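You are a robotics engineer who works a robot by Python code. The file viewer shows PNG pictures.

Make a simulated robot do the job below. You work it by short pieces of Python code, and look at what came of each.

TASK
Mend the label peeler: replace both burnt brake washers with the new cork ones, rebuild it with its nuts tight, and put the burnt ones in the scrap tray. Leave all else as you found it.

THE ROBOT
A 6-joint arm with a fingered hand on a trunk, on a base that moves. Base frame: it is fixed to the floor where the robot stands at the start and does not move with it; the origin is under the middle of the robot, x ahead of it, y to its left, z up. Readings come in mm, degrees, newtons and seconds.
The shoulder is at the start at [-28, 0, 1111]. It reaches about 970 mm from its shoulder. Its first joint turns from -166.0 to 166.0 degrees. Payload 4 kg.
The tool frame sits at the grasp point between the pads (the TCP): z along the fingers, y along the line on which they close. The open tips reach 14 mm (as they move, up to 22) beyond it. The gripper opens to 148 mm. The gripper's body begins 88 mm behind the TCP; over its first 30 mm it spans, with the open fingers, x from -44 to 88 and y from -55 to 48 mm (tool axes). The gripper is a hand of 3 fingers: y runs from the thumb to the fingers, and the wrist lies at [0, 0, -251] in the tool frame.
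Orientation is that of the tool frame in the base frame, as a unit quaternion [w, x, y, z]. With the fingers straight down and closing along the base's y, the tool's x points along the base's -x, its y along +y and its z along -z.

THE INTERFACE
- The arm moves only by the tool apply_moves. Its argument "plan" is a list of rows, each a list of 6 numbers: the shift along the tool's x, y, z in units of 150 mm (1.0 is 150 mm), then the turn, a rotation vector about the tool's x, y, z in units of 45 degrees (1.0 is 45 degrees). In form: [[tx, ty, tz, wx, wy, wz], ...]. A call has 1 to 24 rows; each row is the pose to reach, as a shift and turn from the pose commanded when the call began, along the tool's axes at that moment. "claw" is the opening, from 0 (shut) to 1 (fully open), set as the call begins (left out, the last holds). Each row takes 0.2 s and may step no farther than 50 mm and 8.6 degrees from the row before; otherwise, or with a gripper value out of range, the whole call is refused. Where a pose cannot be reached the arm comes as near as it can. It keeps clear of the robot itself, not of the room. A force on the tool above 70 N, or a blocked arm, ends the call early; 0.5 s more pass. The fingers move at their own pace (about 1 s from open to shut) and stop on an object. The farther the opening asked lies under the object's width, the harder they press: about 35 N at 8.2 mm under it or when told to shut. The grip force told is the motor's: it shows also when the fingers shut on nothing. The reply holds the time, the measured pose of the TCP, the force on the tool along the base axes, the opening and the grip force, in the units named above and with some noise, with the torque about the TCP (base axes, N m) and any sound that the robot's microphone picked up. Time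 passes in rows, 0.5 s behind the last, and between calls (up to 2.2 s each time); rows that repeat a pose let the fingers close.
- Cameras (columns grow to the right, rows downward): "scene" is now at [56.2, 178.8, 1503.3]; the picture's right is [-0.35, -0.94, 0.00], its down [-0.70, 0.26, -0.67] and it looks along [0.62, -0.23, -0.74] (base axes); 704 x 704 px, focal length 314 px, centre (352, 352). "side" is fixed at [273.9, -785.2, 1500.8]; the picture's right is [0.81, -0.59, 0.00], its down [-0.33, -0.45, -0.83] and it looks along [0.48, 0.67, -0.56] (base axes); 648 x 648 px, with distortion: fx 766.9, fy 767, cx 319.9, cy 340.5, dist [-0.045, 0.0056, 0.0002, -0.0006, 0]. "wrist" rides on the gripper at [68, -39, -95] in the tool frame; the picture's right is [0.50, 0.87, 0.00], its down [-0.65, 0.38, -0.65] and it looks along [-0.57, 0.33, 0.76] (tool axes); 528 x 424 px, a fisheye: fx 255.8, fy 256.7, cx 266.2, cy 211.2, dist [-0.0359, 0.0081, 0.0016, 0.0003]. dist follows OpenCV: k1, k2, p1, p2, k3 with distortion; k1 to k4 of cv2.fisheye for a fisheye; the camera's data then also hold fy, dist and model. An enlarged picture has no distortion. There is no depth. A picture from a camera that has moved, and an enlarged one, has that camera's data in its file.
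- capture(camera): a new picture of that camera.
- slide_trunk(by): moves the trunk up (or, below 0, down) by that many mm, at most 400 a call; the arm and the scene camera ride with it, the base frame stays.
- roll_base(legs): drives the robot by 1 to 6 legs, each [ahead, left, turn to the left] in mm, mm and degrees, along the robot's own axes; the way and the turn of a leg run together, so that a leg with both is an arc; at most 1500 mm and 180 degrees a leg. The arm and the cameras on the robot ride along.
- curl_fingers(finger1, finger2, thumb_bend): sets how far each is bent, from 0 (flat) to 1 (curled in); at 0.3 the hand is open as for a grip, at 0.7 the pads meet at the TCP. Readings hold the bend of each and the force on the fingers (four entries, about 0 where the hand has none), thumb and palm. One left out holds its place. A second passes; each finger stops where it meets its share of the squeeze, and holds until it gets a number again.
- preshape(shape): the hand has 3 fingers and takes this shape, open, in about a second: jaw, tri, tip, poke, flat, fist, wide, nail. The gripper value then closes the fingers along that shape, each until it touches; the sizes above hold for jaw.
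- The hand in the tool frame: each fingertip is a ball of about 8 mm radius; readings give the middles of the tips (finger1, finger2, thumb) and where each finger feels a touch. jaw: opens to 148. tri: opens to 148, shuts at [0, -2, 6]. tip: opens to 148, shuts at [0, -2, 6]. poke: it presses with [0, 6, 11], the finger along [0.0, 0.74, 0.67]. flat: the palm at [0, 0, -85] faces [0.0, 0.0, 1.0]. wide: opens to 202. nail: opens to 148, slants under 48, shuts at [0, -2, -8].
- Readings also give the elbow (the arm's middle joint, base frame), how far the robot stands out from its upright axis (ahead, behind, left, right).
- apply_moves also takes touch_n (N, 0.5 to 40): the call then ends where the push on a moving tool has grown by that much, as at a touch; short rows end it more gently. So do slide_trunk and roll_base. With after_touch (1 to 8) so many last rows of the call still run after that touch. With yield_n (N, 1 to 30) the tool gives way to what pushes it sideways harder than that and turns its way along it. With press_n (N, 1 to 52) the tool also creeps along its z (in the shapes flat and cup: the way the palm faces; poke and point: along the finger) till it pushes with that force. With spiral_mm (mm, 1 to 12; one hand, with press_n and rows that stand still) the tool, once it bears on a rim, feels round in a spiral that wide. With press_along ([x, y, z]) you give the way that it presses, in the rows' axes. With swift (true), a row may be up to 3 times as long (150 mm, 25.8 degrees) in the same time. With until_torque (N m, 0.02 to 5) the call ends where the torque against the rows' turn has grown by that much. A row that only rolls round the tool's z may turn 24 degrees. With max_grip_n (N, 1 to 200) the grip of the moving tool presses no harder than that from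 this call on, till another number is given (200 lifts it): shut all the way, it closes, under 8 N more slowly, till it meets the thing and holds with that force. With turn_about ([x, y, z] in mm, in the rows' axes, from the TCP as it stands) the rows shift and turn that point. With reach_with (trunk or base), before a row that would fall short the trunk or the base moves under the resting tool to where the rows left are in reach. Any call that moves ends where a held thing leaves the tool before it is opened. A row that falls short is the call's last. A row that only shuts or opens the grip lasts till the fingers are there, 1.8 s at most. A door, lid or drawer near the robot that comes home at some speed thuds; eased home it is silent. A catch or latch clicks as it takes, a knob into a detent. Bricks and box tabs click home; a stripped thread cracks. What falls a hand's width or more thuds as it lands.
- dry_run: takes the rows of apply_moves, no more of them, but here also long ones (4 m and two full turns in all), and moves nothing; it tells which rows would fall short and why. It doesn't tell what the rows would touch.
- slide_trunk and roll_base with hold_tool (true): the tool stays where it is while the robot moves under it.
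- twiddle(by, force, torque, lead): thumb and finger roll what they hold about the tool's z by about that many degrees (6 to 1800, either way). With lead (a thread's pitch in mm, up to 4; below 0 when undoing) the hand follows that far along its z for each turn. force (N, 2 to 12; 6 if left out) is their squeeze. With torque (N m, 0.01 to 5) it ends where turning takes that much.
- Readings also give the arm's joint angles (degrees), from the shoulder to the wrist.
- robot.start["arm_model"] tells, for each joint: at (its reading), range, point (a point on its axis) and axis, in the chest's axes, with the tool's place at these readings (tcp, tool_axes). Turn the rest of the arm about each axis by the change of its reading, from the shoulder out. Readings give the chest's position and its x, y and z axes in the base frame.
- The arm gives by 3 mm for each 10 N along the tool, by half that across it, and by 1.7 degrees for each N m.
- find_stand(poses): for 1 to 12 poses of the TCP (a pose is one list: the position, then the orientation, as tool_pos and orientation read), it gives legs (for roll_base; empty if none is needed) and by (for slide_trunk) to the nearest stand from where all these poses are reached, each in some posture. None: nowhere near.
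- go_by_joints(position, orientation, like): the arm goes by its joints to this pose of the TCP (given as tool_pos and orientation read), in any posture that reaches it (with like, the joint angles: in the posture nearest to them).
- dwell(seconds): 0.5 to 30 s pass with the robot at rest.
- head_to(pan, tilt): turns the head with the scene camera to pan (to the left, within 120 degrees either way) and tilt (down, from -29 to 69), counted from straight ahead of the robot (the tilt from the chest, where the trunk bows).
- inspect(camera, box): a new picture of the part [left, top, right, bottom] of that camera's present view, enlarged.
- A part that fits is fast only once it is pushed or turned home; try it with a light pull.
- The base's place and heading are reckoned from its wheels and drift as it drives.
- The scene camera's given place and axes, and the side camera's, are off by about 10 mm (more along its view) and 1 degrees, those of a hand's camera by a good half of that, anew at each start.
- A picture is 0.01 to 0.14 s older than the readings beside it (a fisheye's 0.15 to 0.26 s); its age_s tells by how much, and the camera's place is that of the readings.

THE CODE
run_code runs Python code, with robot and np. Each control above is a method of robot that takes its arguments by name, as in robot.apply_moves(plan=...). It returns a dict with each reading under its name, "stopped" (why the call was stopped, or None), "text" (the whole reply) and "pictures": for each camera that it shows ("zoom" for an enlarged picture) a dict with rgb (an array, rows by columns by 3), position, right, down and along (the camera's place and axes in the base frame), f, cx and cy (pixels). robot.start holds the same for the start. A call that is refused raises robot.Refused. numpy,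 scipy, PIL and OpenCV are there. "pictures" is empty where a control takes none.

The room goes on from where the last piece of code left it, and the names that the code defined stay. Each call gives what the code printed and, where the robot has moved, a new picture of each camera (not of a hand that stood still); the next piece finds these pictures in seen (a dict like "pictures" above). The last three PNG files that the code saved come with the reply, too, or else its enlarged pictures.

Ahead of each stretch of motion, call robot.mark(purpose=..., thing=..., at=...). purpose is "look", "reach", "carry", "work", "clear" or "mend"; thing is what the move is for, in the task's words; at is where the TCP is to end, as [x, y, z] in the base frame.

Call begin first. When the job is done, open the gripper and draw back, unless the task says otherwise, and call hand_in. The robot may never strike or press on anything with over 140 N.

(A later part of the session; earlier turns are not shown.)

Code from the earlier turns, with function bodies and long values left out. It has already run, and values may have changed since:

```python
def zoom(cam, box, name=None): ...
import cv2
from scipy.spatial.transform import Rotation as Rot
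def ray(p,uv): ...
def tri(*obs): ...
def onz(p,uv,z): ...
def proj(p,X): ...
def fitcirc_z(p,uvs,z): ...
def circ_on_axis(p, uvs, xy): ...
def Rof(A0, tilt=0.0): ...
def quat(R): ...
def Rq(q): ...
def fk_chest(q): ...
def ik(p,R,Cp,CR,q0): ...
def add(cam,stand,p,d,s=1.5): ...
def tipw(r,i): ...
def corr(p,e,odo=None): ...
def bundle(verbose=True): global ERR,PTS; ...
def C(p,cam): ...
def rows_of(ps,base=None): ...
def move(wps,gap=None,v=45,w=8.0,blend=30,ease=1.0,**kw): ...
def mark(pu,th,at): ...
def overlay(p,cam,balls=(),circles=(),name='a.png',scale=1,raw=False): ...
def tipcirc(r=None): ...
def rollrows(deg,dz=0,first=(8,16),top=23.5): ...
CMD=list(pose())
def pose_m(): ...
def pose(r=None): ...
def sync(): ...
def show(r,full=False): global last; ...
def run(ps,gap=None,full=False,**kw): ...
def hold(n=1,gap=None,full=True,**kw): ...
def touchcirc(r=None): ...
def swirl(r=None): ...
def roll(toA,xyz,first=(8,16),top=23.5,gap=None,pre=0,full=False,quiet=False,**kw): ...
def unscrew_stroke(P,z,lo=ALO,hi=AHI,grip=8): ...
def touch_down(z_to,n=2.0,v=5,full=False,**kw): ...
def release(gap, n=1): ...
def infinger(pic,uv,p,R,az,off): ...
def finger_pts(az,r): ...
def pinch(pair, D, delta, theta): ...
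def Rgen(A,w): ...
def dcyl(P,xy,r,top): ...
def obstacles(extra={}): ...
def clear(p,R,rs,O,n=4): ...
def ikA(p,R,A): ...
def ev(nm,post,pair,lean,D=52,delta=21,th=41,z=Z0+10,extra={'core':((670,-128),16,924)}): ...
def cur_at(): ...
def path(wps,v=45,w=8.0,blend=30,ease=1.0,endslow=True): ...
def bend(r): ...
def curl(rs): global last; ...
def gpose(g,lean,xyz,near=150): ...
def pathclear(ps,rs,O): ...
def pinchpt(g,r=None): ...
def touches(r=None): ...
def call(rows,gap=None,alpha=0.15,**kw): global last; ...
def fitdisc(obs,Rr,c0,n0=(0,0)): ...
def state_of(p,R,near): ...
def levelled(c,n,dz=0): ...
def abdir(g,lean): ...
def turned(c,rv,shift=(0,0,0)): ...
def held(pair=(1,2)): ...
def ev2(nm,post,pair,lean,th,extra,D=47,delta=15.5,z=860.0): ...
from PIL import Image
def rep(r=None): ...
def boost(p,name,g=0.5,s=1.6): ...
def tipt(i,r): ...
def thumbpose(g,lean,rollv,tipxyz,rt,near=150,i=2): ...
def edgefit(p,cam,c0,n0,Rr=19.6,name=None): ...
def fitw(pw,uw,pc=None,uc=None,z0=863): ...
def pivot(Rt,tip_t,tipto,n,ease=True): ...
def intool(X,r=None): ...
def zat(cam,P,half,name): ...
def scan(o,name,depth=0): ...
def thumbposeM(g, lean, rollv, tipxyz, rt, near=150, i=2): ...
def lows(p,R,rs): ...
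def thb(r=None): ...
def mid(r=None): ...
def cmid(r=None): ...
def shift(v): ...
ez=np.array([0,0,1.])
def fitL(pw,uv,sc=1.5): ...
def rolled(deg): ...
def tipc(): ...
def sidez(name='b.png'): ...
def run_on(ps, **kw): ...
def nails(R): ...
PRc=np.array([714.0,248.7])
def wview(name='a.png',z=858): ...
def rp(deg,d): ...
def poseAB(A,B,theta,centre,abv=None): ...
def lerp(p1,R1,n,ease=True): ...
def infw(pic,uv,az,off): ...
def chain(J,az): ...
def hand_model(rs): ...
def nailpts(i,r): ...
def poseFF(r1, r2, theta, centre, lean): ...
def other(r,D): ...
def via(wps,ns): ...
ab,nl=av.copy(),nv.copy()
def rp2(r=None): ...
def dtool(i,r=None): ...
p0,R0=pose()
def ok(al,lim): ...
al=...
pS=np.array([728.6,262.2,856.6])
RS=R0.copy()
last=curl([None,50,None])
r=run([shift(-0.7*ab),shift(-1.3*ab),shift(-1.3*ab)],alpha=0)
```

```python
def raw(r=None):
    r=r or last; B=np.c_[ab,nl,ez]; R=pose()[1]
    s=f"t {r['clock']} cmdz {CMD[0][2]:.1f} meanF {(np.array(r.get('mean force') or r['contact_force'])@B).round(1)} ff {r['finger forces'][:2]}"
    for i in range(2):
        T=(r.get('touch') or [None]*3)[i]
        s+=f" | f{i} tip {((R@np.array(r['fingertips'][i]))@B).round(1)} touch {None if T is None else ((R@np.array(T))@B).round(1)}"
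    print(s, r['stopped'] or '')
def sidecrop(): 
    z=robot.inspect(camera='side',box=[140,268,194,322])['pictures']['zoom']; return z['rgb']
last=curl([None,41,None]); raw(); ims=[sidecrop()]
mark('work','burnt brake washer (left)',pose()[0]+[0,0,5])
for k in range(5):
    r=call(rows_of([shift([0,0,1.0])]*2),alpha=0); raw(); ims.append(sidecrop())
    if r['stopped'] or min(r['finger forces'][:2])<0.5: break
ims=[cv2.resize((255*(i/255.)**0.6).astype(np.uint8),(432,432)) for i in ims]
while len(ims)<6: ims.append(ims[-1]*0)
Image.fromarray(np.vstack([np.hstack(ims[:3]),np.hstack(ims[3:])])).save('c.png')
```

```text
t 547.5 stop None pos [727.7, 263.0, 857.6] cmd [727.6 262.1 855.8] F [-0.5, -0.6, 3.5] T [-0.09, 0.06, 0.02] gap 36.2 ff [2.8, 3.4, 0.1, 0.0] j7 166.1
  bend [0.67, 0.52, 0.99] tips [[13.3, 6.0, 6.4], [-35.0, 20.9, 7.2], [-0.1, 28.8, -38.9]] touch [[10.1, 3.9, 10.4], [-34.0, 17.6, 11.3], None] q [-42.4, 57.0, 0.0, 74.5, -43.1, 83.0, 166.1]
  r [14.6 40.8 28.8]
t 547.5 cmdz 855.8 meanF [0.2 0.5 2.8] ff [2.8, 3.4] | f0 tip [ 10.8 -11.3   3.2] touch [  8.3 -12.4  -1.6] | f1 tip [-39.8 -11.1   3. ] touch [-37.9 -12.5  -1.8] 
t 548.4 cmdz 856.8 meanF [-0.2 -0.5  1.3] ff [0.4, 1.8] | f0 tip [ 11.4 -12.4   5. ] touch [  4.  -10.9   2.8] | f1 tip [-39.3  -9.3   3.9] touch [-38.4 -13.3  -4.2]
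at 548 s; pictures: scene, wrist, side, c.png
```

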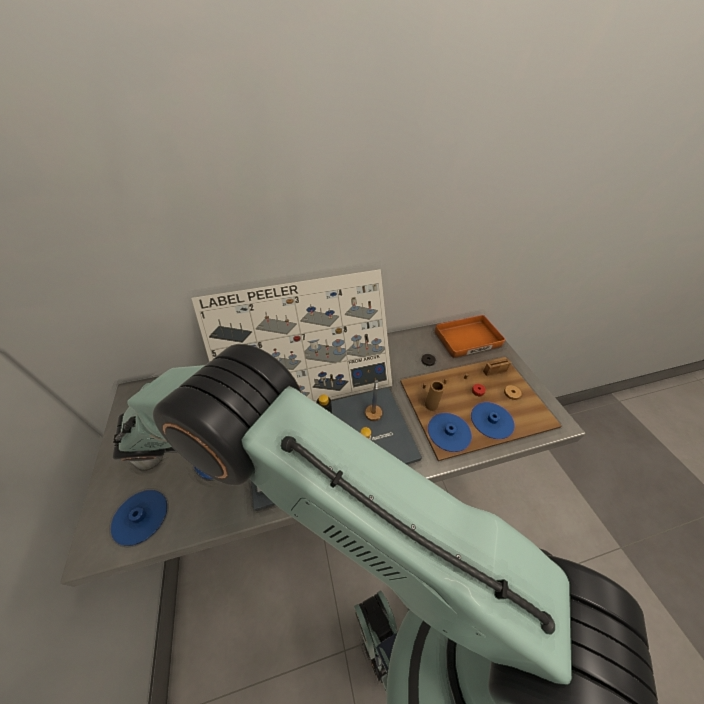

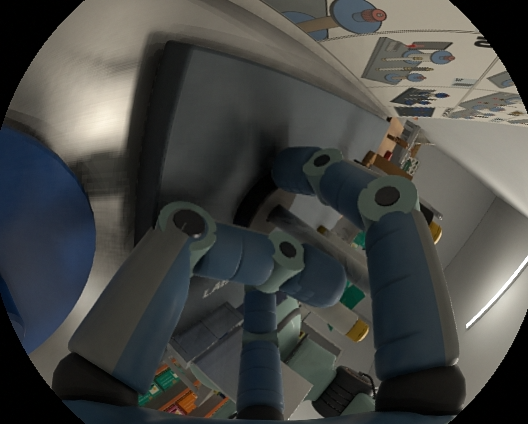

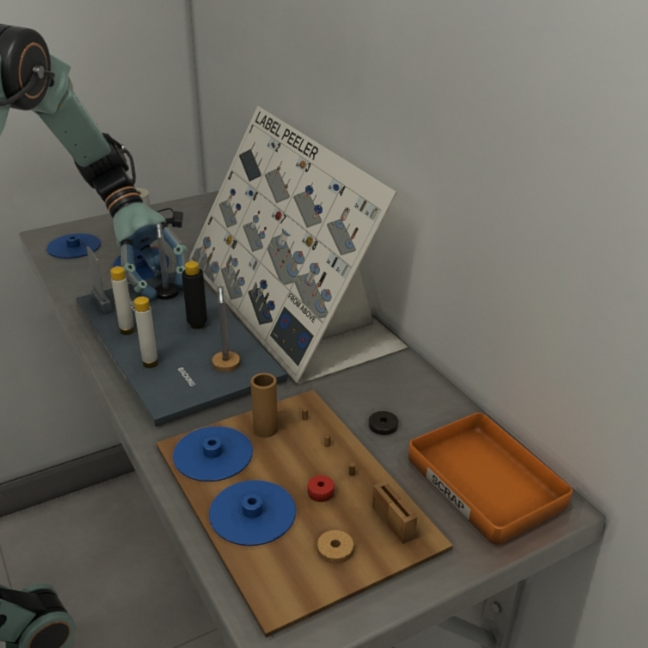

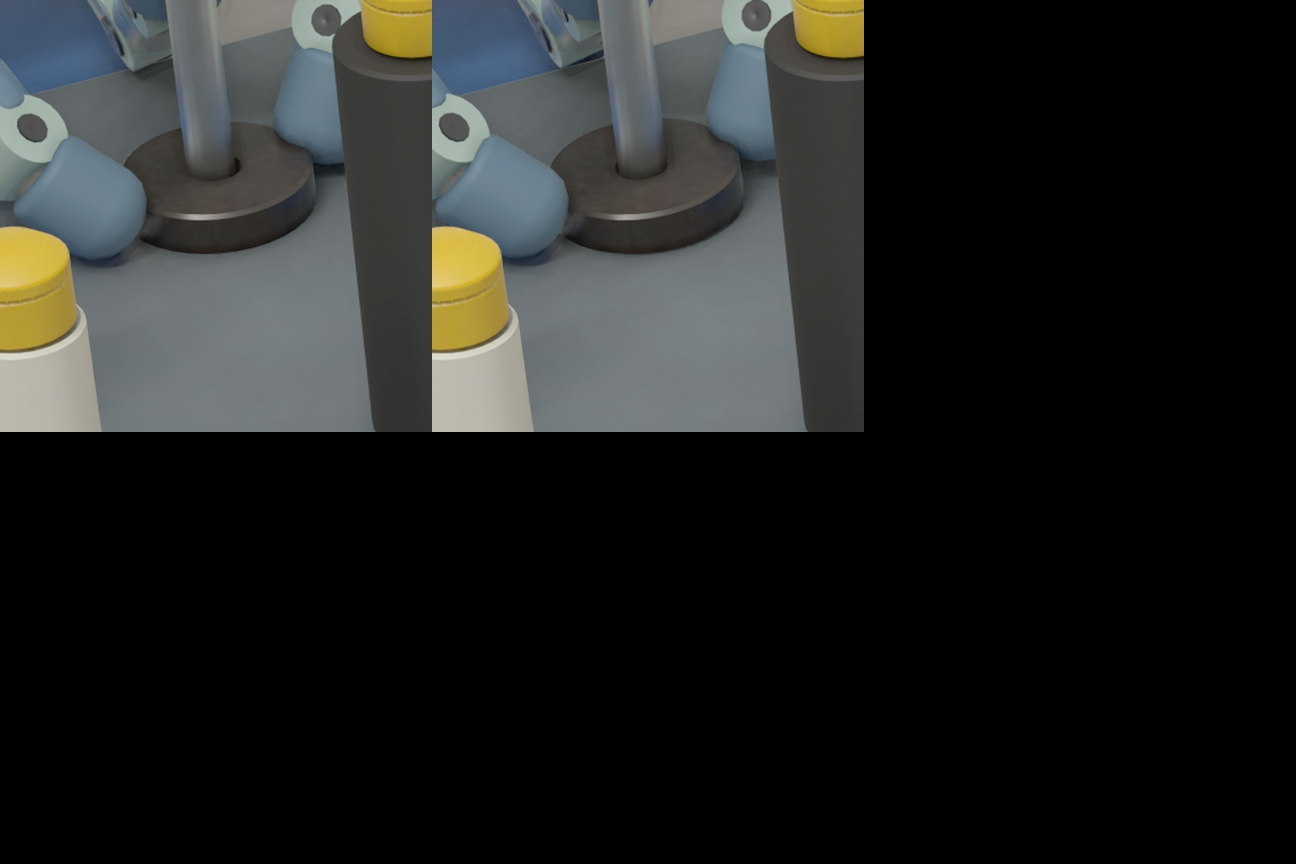

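```python
last=curl([None,35,None]); raw(); ims=[sidecrop()]
for k in range(5):
    r=call(rows_of([shift([0,0,1.0])]*2),alpha=0); raw(); ims.append(sidecrop())
    if r['stopped'] or min(r['finger forces'][:2])<0.5: break
def sheet(ims,name='c.png'):
    ims=[cv2.resize((255*(i/255.)**0.6).astype(np.uint8),(432,432))[40:300] for i in ims]
    while len(ims)%3: ims.append(ims[-1]*0)
    Image.fromarray(np.vstack([np.hstack(ims[k:k+3]) for k in range(0,len(ims),3)])).save(name)
sheet(ims)
```

```text
t 549.5 stop None pos [727.5, 263.2, 858.5] cmd [727.6 262.1 856.8] F [0.5, -0.4, 4.2] T [-0.08, 0.15, 0.07] gap 35.8 ff [4.6, 8.6, 0.0, 0.0] j7 166.0
  bend [0.66, 0.53, 0.99] tips [[11.3, 8.4, 6.9], [-34.0, 19.5, 6.6], [-0.1, 27.5, -39.2]] touch [[6.9, 8.3, 8.7], [-32.2, 16.1, 11.2], None] q [-42.5, 56.8, 0.0, 74.7, -43.2, 83.0, 166.0]
  r [14.1 39.2 27.5]
t 549.5 cmdz 856.8 meanF [-0.1 -0.2  2.4] ff [4.6, 8.6] | f0 tip [  8.2 -12.7   4.2] touch [  4.  -13.1   2. ] | f1 tip [-38.4 -10.    2.6] touch [-35.7 -11.8  -2.4] 
t 550.2 cmdz 857.8 meanF [ 0.1 -0.4  4.5] ff [4.6, 8.8] | f0 tip [  8.2 -12.7   4.2] touch [  4.  -12.2   1.6] | f1 tip [-38.4 -10.    2.6] touch [-35.8 -10.7  -2.5] 
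t 550.9 cmdz 858.8 meanF [ 0.5 -0.7  3.4] ff [4.7, 7.7] | f0 tip [  8.2 -12.7   4.2] touch [  3.4 -12.    2.6] | f1 tip [-38.7  -9.    0.5] touch [-35.4 -10.2  -2.9] 
t 551.6 cmdz 859.8 meanF [-0.4 -1.3  2.5] ff [4.6, 6.7] | f0 tip [  8.2 -12.7   4.2] touch [  2.6 -12.6   3.1] | f1 tip [-38.7  -9.    0.5] touch [-35.9 -10.7  -3.1] 
t 552.3 cmdz 860.8 meanF [ 0.4 -0.2  1.2] ff [4.6, 5.0] | f0 tip [  9.  -13.3   5.3] touch [  2.8 -12.3   3.2] | f1 tip [-39.5  -6.4   0.1] touch [-34.3  -8.3  -2.5] 
t 553.0 cmdz 861.8 meanF [-0.3 -1.   1.1] ff [4.5, 4.8] | f0 tip [  9.  -13.3   5.3] touch [  3.1 -12.4   3.6] | f1 tip [-39.5  -6.4   0.1] touch [-34.4  -8.3  -3.3]
at 553 s; pictures: scene, wrist, side, c.png
```

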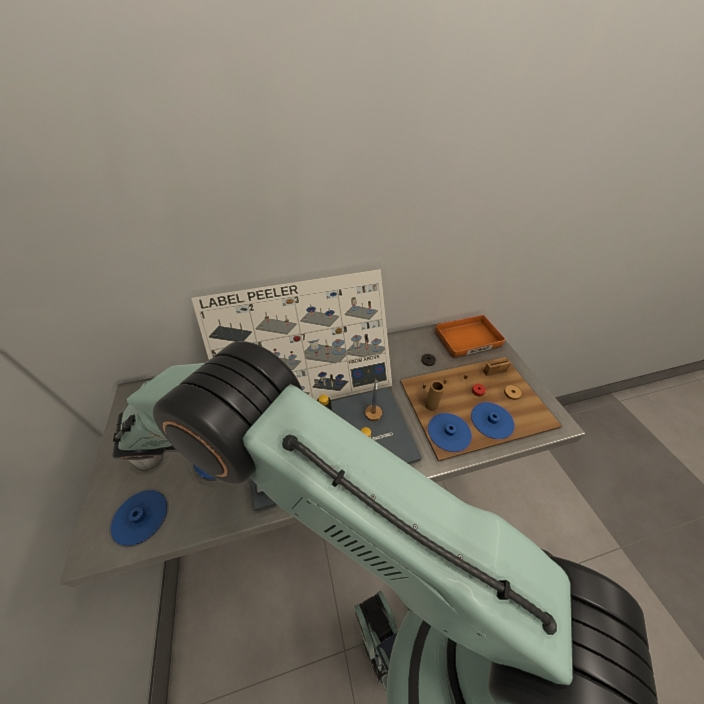

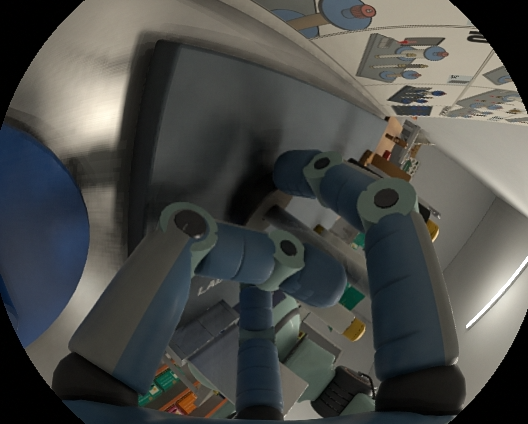

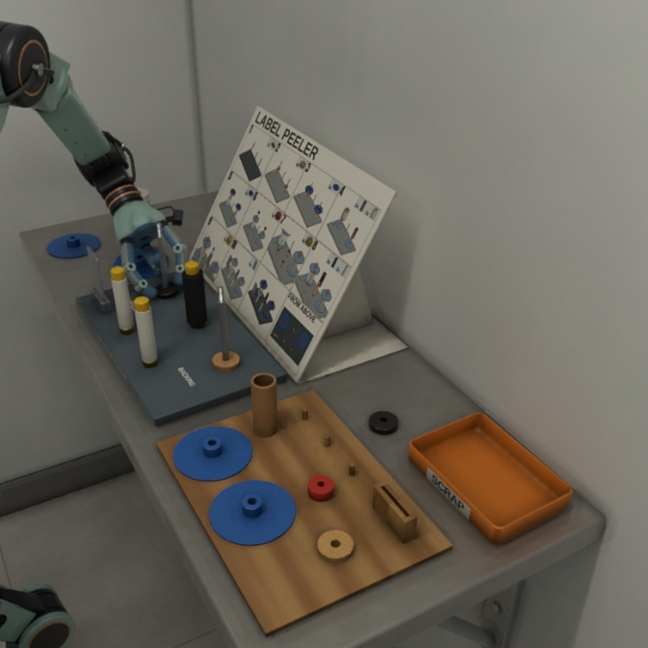

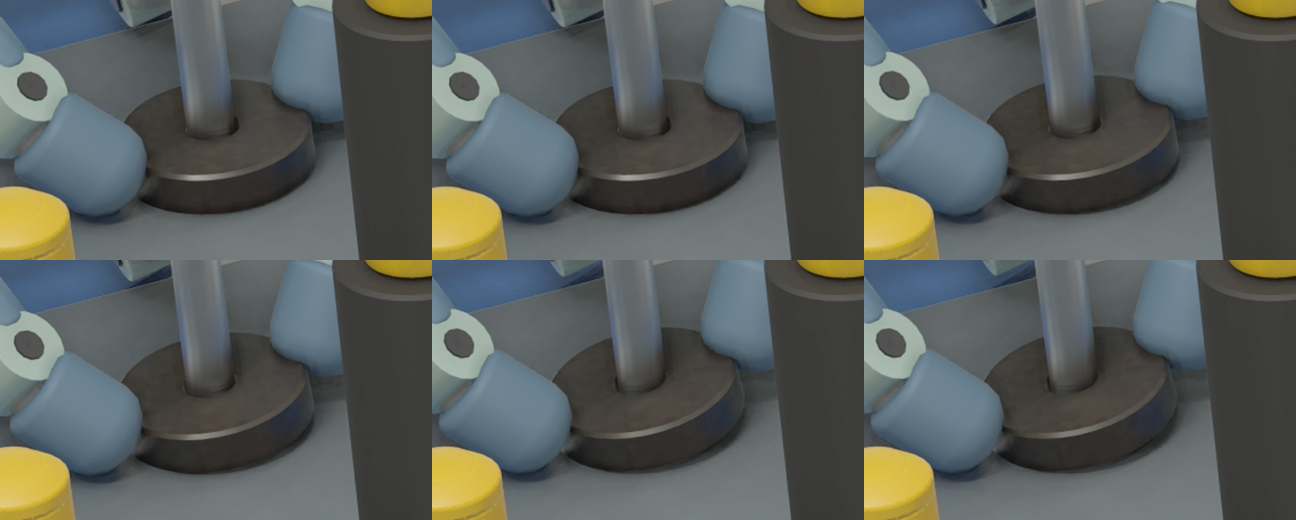

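```python
print(last['fingertips'],last['touch'],swirl())
TA=np.array([6.3,8.3,8.3]); ims=[sidecrop()]
for k in range(5):
    p0,R0=pose(); ps=pivot(rolled(-1.5),TA,p0+R0@TA,1)
    r=call(rows_of(ps*2),alpha=0); raw(); ims.append(sidecrop())
    if r['stopped'] or min(r['finger forces'][:2])<2.5: break
print(last['fingertips'],last['touch'],swirl())
sheet(ims)
```

```text
[[12.5, 9.3, 6.6], [-36.4, 15.8, 5.5], [-0.1, 27.5, -39.2]] [[6.3, 9.3, 7.1], [-31.9, 12.9, 9.0], None] (array([   6.6,    6.5, -179.8]), array([15.6, 39.7, 27.5]))
t 553.7 cmdz 861.7 meanF [-1.3  0.7  1.5] ff [4.1, 6.3] | f0 tip [  8.9 -13.3   5.6] touch [  2.4 -10.9   3.3] | f1 tip [-39.5  -6.4  -1. ] touch [-36.4 -10.   -5.9] 
t 554.4 cmdz 861.6 meanF [-1.5 -0.7  2.4] ff [3.8, 6.6] | f0 tip [  8.8 -13.3   5.8] touch [  3.3 -12.4   2.4] | f1 tip [-39.5  -6.4  -2. ] touch [-36.2  -8.9  -7. ] 
t 555.6 cmdz 862.3 meanF [-3.2 -0.2  1.1] ff [0.0, 3.7] | f0 tip [  6.9 -12.7   6. ] touch None | f1 tip [-37.1  -8.7  -1.5] touch [-33.9 -10.7  -5.6] stopped in row 2: the held thing left the tool; the commanded pose is now the measured one
[[10.8, 9.6, 6.1], [-33.4, 17.3, 6.4], [-0.1, 27.5, -39.2]] [None, [-31.2, 14.5, 10.7], None] (array([  11.6,    2.6, -179.8]), array([14.4, 37.6, 27.5]))
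at 556 s; pictures: scene, wrist, side, c.png
```

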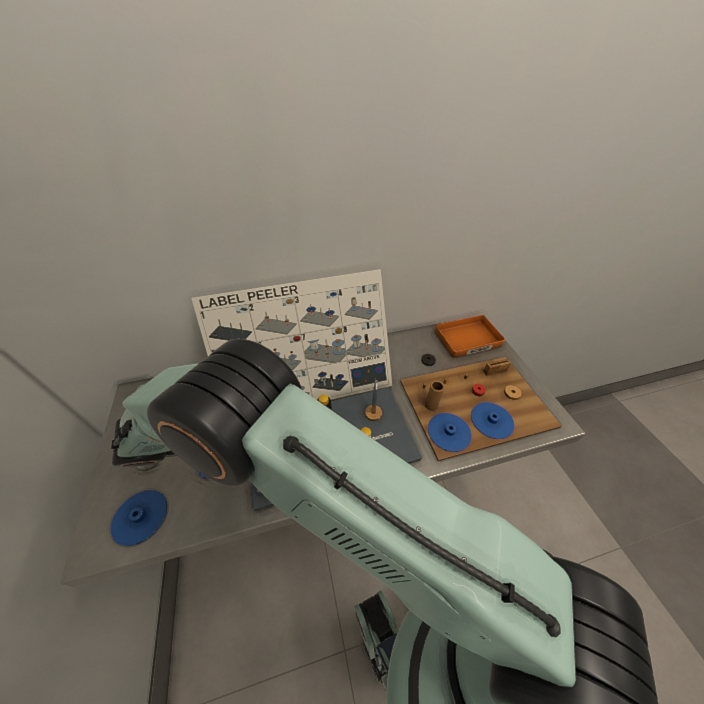

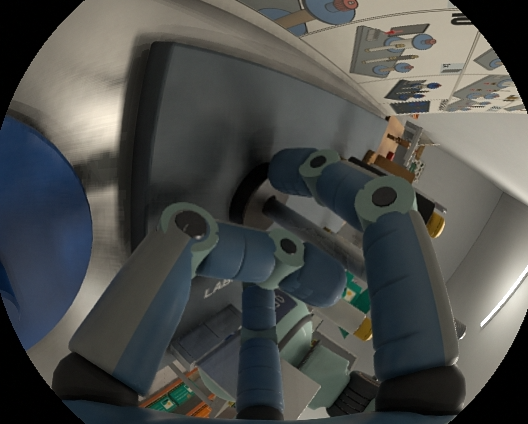

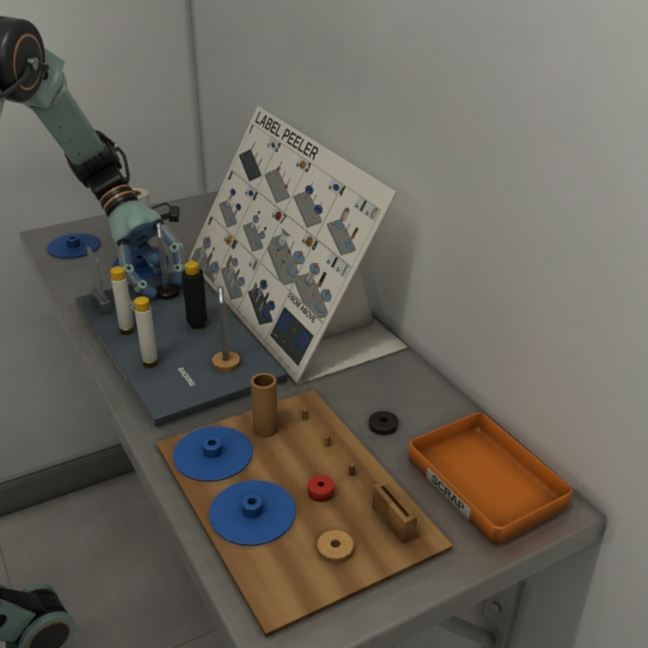

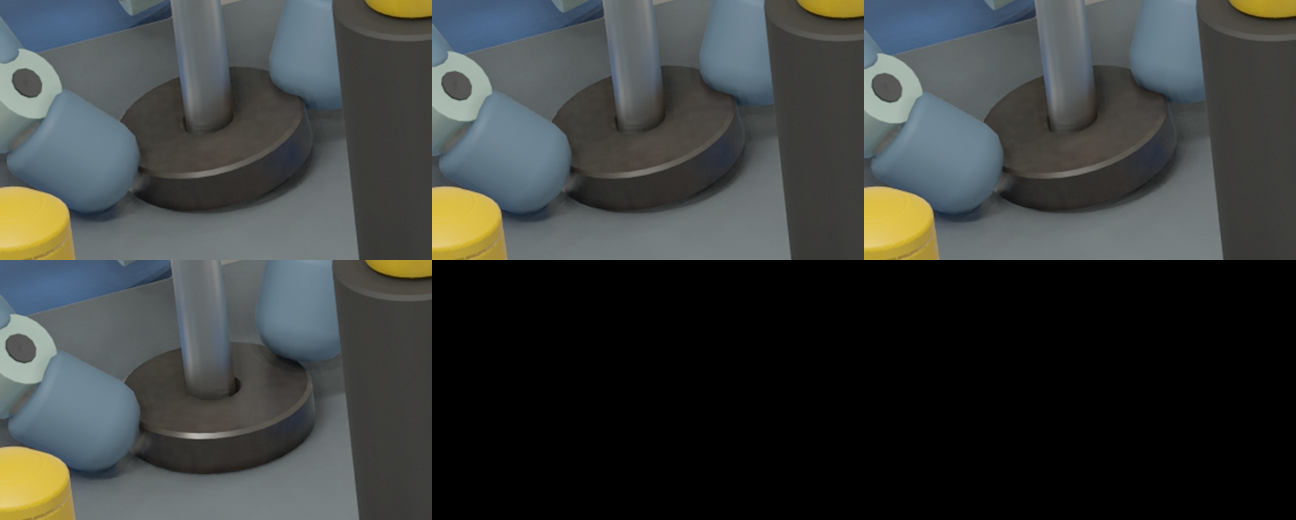

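```python
pS=np.array([727.6,262.1,856.2]); tA=pS+RS@TA
RS2=Rot.from_rotvec(np.radians(0.6)*nl).as_matrix()@RS; pS2=tA-RS2@TA
mark('mend','burnt brake washer (left)',pS2)
last=curl([None,49,None]); raw()
ps=lerp(pS2+4*ab+[0,0,5],RS2,2,False)+[(pS2+a*ab+[0,0,z],RS2) for a,z in ((3.5,1.5),(2.5,0),(0.8,0),(0,0))]
r=run(ps,alpha=0); raw()
last=curl([None,35,None]); raw(); ims=[sidecrop()]
sheet(ims)
```

```text
t 556.7 stop None pos [726.4, 263.3, 862.5] cmd [726.7 262.5 862.3] F [-0.5, -0.5, 0.9] T [0.0, 0.04, -0.02] gap 35.9 ff [0.1, 0.1, 0.0, 0.1] j7 171.3
  bend [0.67, 0.47, 1.0] tips [[11.6, 7.3, 5.6], [-44.4, 25.2, 6.1], [-0.4, 28.8, -37.3]] touch None q [-43.2, 55.0, 0.0, 78.0, -45.2, 80.7, 171.3]
  r [13.7 51.1 28.8]
t 556.7 cmdz 862.3 meanF [-0.6 -0.2  0.4] ff [0.1, 0.1] | f0 tip [  8.5 -11.1   4.9] touch None | f1 tip [-50.2 -11.    1.1] touch None 
t 558.3 stop None pos [729.1, 262.5, 856.1] cmd [727.6 262.1 856.2] F [-0.3, -0.2, 0.1] T [0.02, -0.01, 0.03] gap 35.9 ff [0.5, 0.0, 0.0, 0.1] j7 165.5
t 558.3 cmdz 856.2 meanF [-0.3 -0.2  0.1] ff [0.5, 0.0] | f0 tip [  8.8 -11.1   4.2] touch [  9.4 -14.6  -2.7] | f1 tip [-49.9 -11.    5.4] touch None 
t 559.6 stop None pos [728.7, 263.3, 857.3] cmd [727.6 262.1 856.2] F [-2.1, -0.6, 0.5] T [-0.01, -0.01, -0.01] gap 36.1 ff [2.6, 4.5, 0.0, 0.0] j7 165.5
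  bend [0.66, 0.53, 1.0] tips [[12.9, 6.2, 6.4], [-35.4, 20.0, 5.7], [-0.4, 28.8, -37.3]] touch [[6.3, 6.8, 7.3], [-29.8, 17.3, 8.1], None] q [-42.4, 57.1, 0.0, 74.0, -42.9, 83.4, 165.5]
  r [14.3 40.7 28.8]
t 559.6 cmdz 856.2 meanF [-0.6 -0.1  0.8] ff [2.6, 4.5] | f0 tip [ 10.4 -11.3   3.2] touch [  3.9 -11.    1.6] | f1 tip [-39.8  -9.4   3.7] touch [-33.7 -10.7   1.3]
at 560 s; pictures: scene, wrist, side, c.png
```

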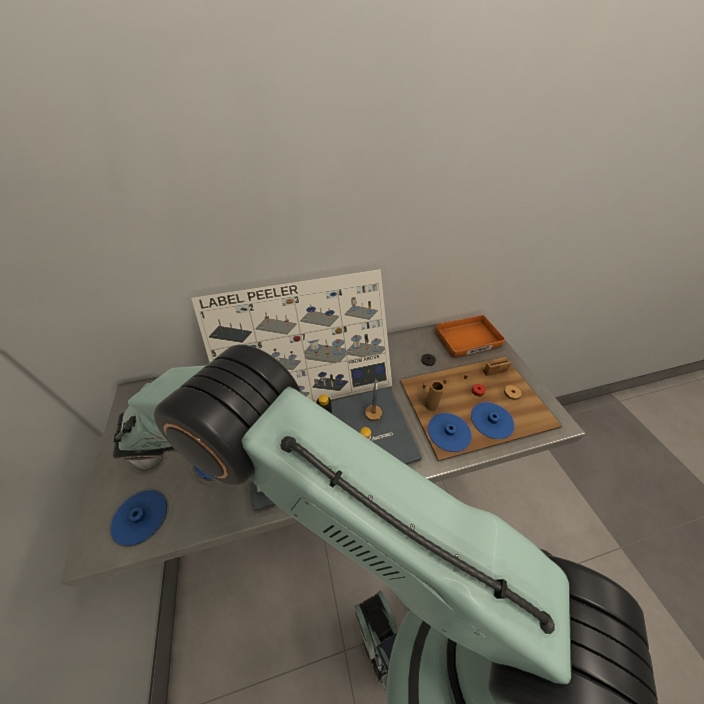

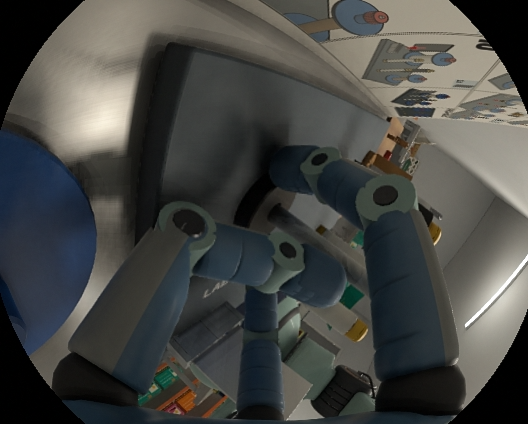

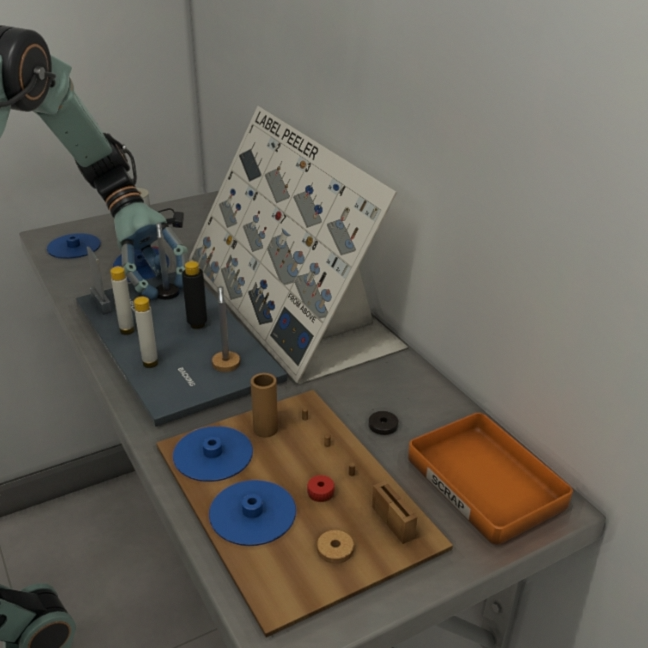

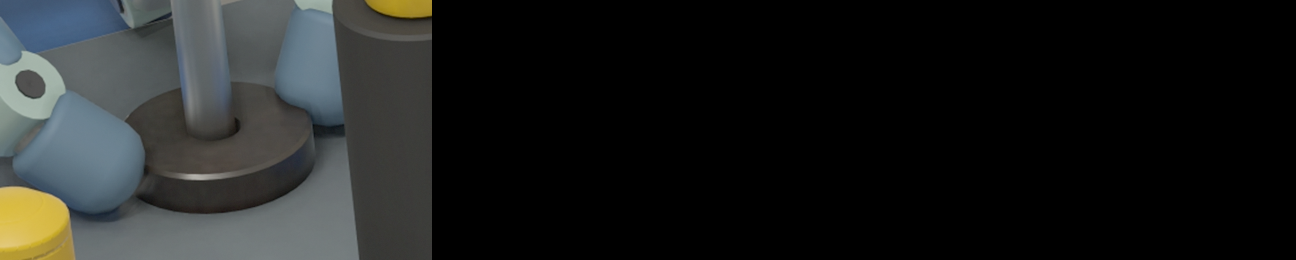

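```python
r=call(rows_of([shift(-0.8*ab-0.3*ez)]*2),alpha=0); raw(); ims.append(sidecrop())
mark('work','burnt brake washer (left)',pose()[0]+[0,0,5])
def step(dz,droll,dab=0,dnl=0,n=2):
    p0,R0=pose(); ps=pivot(rolled(droll),TA,p0+R0@TA+dz*ez+dab*ab+dnl*nl,1)
    r=call(rows_of(ps*n),alpha=0); raw(); ims.append(sidecrop()); return r
for dz,dr in ((0.3,1.2),(0.5,1.0),(1.0,0.3),(1.5,0)):
    r=step(dz,dr)
    if r['stopped'] or min(r['finger forces'][:2])<2: break
sheet(ims)
```

```text
t 560.5 cmdz 855.9 meanF [-1.3  0.7  2.2] ff [2.8, 4.7] | f0 tip [ 11.4 -12.7   3.5] touch [  6.5 -11.9   2.3] | f1 tip [-38.4  -9.9   3.8] touch [-33.5 -11.    1.1] 
t 561.0 cmdz 856.3 meanF [-0.1 -0.9  1. ] ff [5.4, 4.0] | f0 tip [  9.2 -11.    3.1] touch [  5.4 -11.1   0.6] | f1 tip [-39.3  -9.7   4.1] touch [-33.3  -9.6   3. ] 
t 561.7 cmdz 856.9 meanF [ 0.3  1.  -0.1] ff [3.8, 2.5] | f0 tip [  9.3 -11.    3. ] touch [  4.7 -10.9   1. ] | f1 tip [-39.2  -9.7   4.8] touch [-33.7 -10.5   2.4] 
t 562.6 cmdz 857.9 meanF [ 0.3 -0.  -0.4] ff [2.4, 2.4] | f0 tip [ 10.8 -11.4   4.2] touch [  4.4 -11.5   1.9] | f1 tip [-39.8  -9.5   3.6] touch [-32.8 -10.6   3. ] 
t 563.2 cmdz 859.4 meanF [-0.8 -0.1  0. ] ff [1.9, 1.8] | f0 tip [ 11.  -12.6   2.8] touch [  4.2 -11.6   1.9] | f1 tip [-39.8  -9.5   3.6] touch [-33.2 -10.1   1. ]
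at 563 s; pictures: scene, wrist, side, c.png
```

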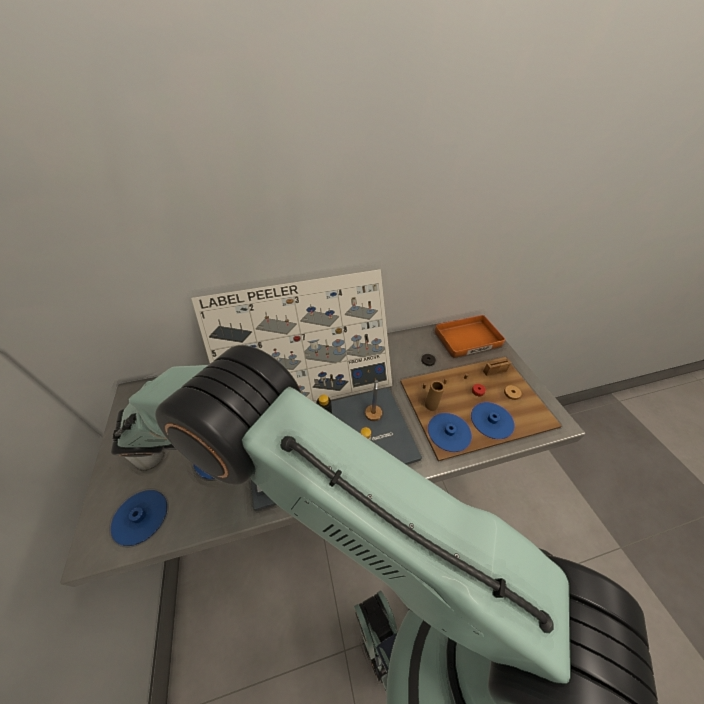

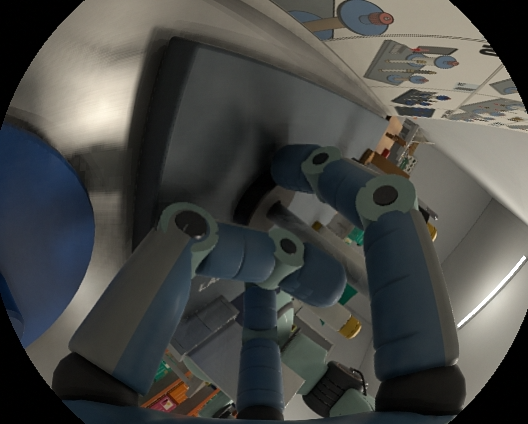

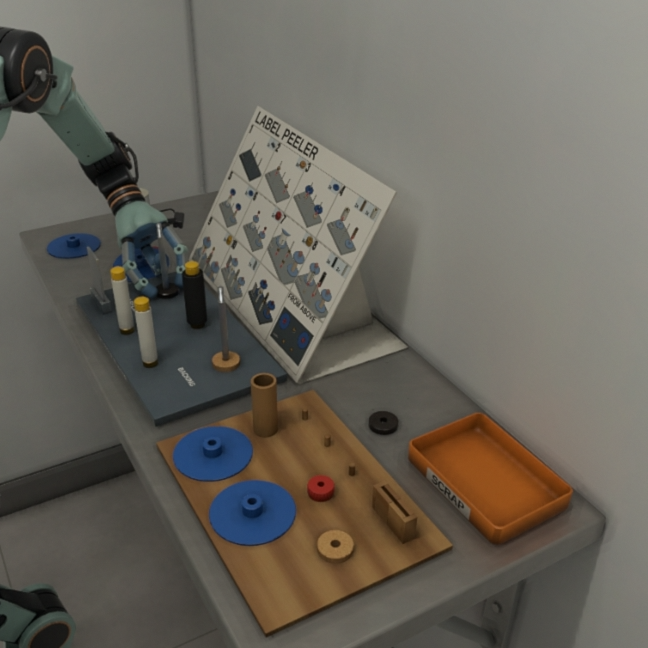

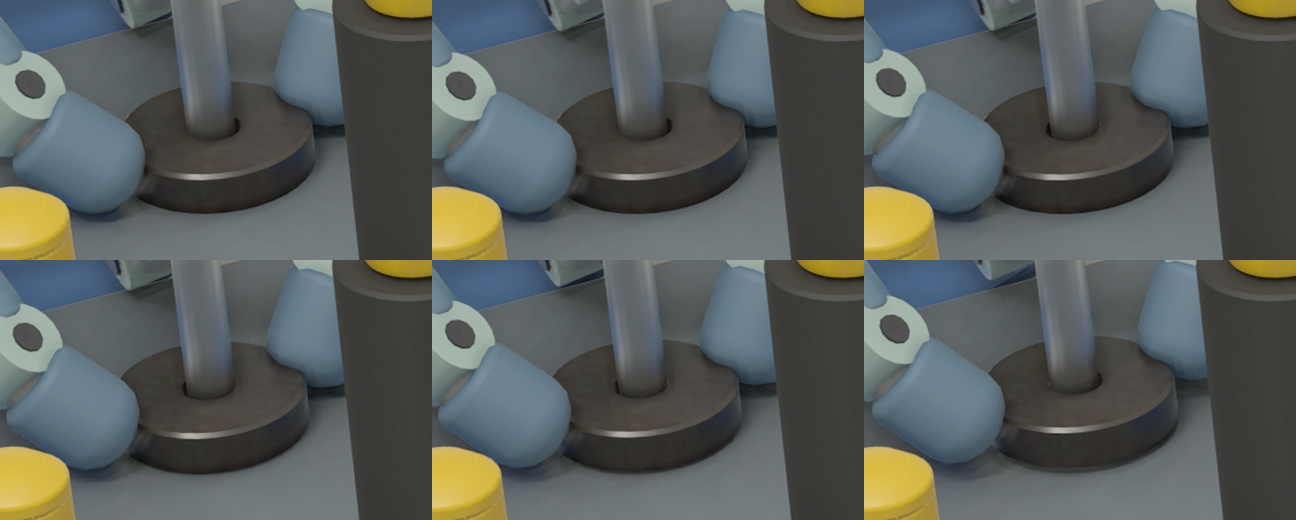

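```python
def sidecrop(dz=None):
    dz=CMD[0][2]-857 if dz is None else dz
    u=np.array(proj(robot.capture(camera='side')['pictures']['side'],np.array([*PRc,856+dz]))).ravel()-np.array(proj(robot.capture(camera='side')['pictures']['side'],np.array([*PRc,856.]))).ravel()
    a,b=int(round(u[0])),int(round(u[1]))
    return robot.inspect(camera='side',box=[140+a,268+b,194+a,322+b])['pictures']['zoom']['rgb']
ims=[ims[-1]]
mark('carry','burnt brake washer (left)',pose()[0]+[0,0,25])
r=run([shift(a*ab+z*ez) for a,z in ((-0.5,1.5),(-0.7,5),(-0.7,11),(-0.7,18),(-0.7,23),(-0.9,25),(-2.2,25))],alpha=0); raw(); ims.append(sidecrop())
sheet(ims)
```

```text
t 564.9 stop None pos [725.9, 263.1, 883.6] cmd [724.5 261.7 884.4] F [-0.1, -0.1, 0.2] T [0.04, 0.01, 0.01] gap 37.6 ff [2.2, 1.5, 0.0, 0.0] j7 162.0
t 564.9 cmdz 884.4 meanF [-0.1 -0.1  0.2] ff [2.2, 1.5] | f0 tip [ 11.9 -12.    2.5] touch [  4.9 -11.6   0.9] | f1 tip [-39.8  -9.5   3.6] touch [-32.8 -10.7   1.7]
at 565 s; pictures: scene, wrist, side, c.png
```

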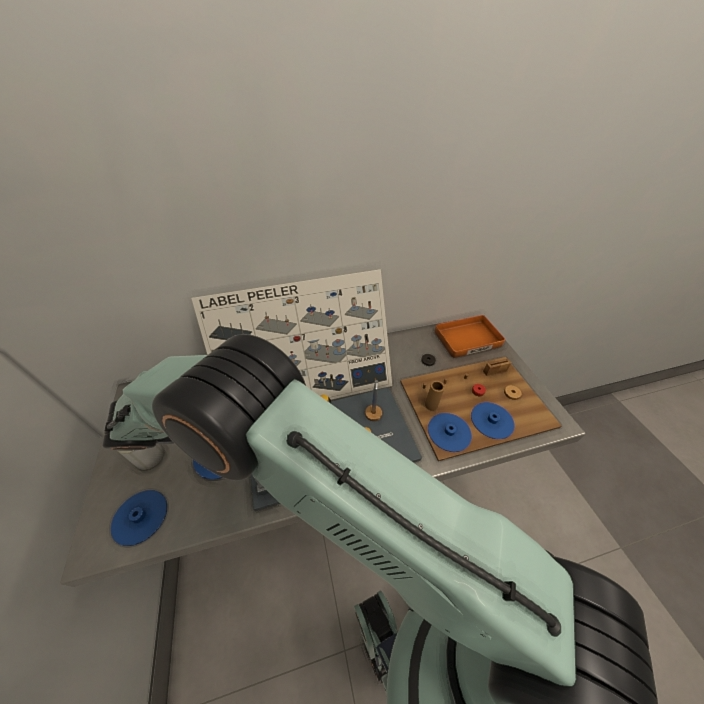

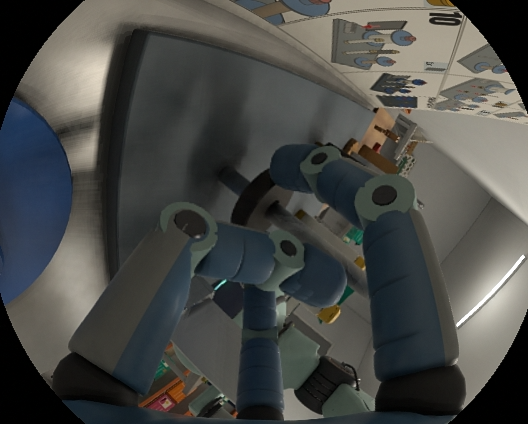

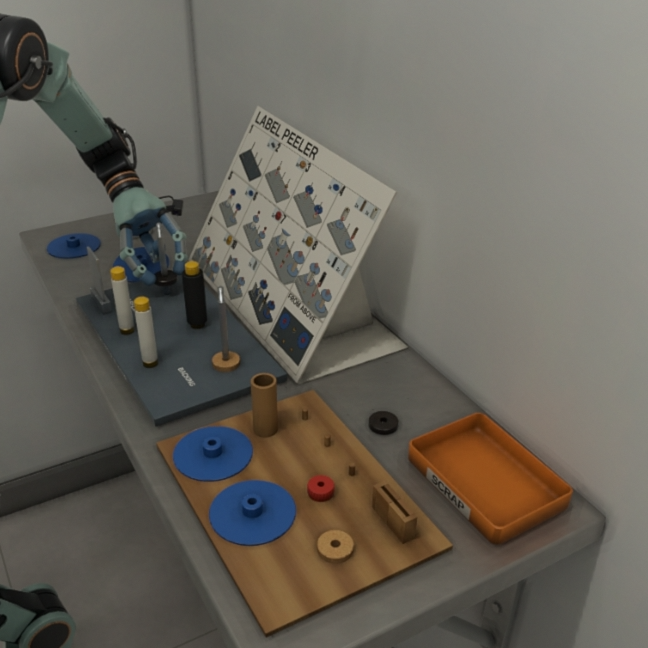

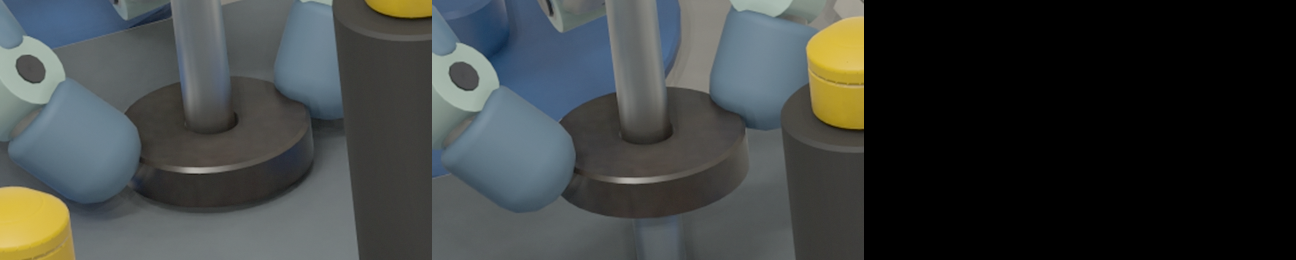

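```python
mark('carry','burnt brake washer (left)',pose()[0]+[0,0,78])
r=run([shift(a*ab+z*ez) for a,z in ((0.6,2),(0.7,8),(0.7,19),(0.7,32),(0.7,46),(0.7,59),(0.7,70),(0.7,76),(0.7,78))],alpha=0); raw(); ims.append(sidecrop())
sheet(ims)
p0,R0=pose(); c=p0+R0@np.array([-11.7,13,6]); print('pinch centre',c.round(1))
```

```text
t 566.5 stop stopped in row 6: the held thing left the tool; the commanded pose is now the measured one pos [726.0, 263.1, 922.2] cmd [726.  263.1 922.2] F [-0.2, 0.7, -0.2] T [-0.02, -0.01, 0.04] gap 35.7 ff [0.1, 0.0, 0.0, 0.0] j7 160.1
t 566.5 cmdz 922.2 meanF [-0.1  0.7 -0.2] ff [0.1, 0.0] | f0 tip [  8.5 -11.    3. ] touch None | f1 tip [-35.9  -9.8   3.6] touch None stopped in row 6: the held thing left the tool; the commanded pose is now the measured one
pinch centre [712.4 251.2 926.1]
at 567 s; pictures: scene, wrist, side, c.png
```

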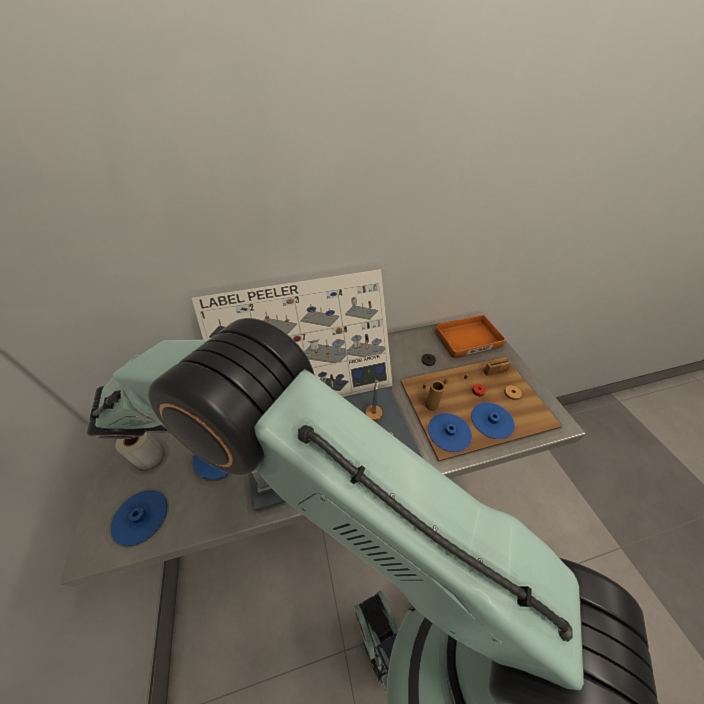

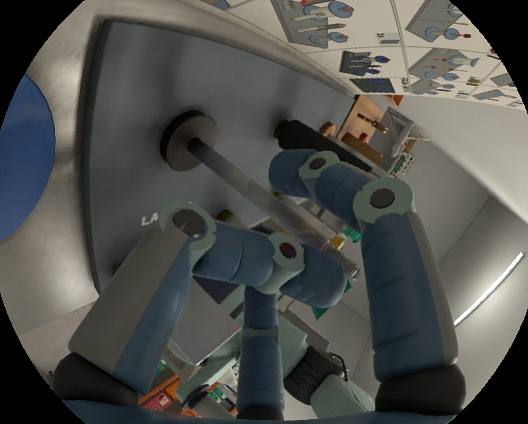

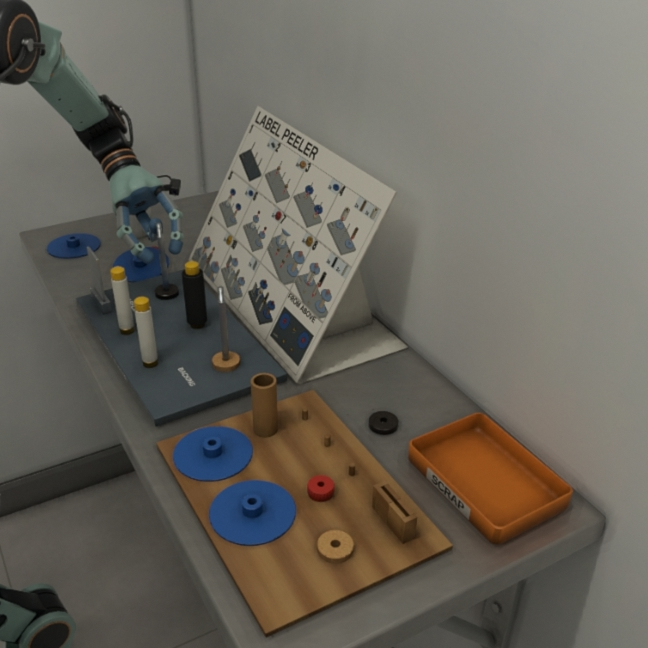

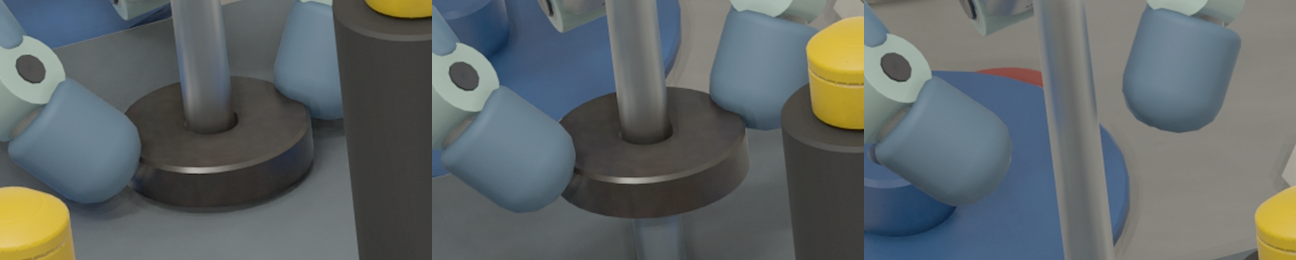

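```python
pS3=pS2-1.0*nl
mark('mend','burnt brake washer (left)',pS3)
last=curl([None,49,None]); raw()
ps=lerp(pS3+4*ab+[0,0,5],RS2,5)+[(pS3+a*ab+[0,0,z],RS2) for a,z in ((3.5,1.5),(2.5,-0.1),(0.8,-0.1),(-0.3,-0.1))]
r=run(ps,alpha=0); raw()
last=curl([None,35,None]); raw(); ims=[sidecrop(0)]
sheet(ims)
```

```text
t 567.7 stop None pos [725.7, 262.9, 922.5] cmd [726.  263.1 922.2] F [0.5, 0.5, 0.8] T [0.04, 0.0, -0.03] gap 35.9 ff [0.0, 0.0, 0.0, 0.0] j7 160.1
  bend [0.67, 0.47, 0.99] tips [[10.9, 6.7, 6.1], [-43.3, 24.6, 6.3], [0.3, 28.1, -39.2]] touch None q [-42.8, 50.5, 0.0, 75.1, -41.2, 88.5, 160.1]
  r [12.8 49.8 28.1]
t 567.7 cmdz 922.2 meanF [0.1 0.2 0.1] ff [0.0, 0.0] | f0 tip [  8.5 -11.    3. ] touch None | f1 tip [-48.5 -10.9   7.1] touch None 
t 569.9 stop None pos [727.6, 259.2, 857.6] cmd [727.4 261.1 856.1] F [1.6, 0.0, 0.6] T [-0.03, 0.0, 0.04] gap 36.6 ff [1.5, 0.0, 0.1, 0.0] j7 165.7
t 569.9 cmdz 856.1 meanF [ 1.6 -0.2  0.6] ff [1.5, 0.0] | f0 tip [  9.8 -12.3   2.8] touch [  3.5 -12.7   2.1] | f1 tip [-48.7 -11.    5. ] touch None 
t 571.2 stop None pos [726.5, 260.4, 858.3] cmd [727.4 261.1 856.1] F [-2.2, 1.0, 1.8] T [-0.02, 0.01, -0.02] gap 38.6 ff [1.7, 4.0, 0.0, 0.0] j7 165.7
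  bend [0.64, 0.54, 1.0] tips [[14.9, 6.2, 7.5], [-32.8, 18.6, 5.7], [0.3, 28.1, -39.2]] touch [[7.9, 7.4, 9.3], [-28.0, 17.2, 7.2], None] q [-42.3, 56.6, 0.0, 75.0, -42.8, 82.8, 165.7]
  r [16.1 37.7 28.1]
t 571.2 cmdz 856.1 meanF [0.  0.3 1. ] ff [1.7, 4.0] | f0 tip [ 12.3 -12.6   2.9] touch [  5.2 -13.2   1.1] | f1 tip [-36.9  -9.    3.2] touch [-32.  -10.3   2.2]
at 571 s; pictures: scene, wrist, side, c.png
```

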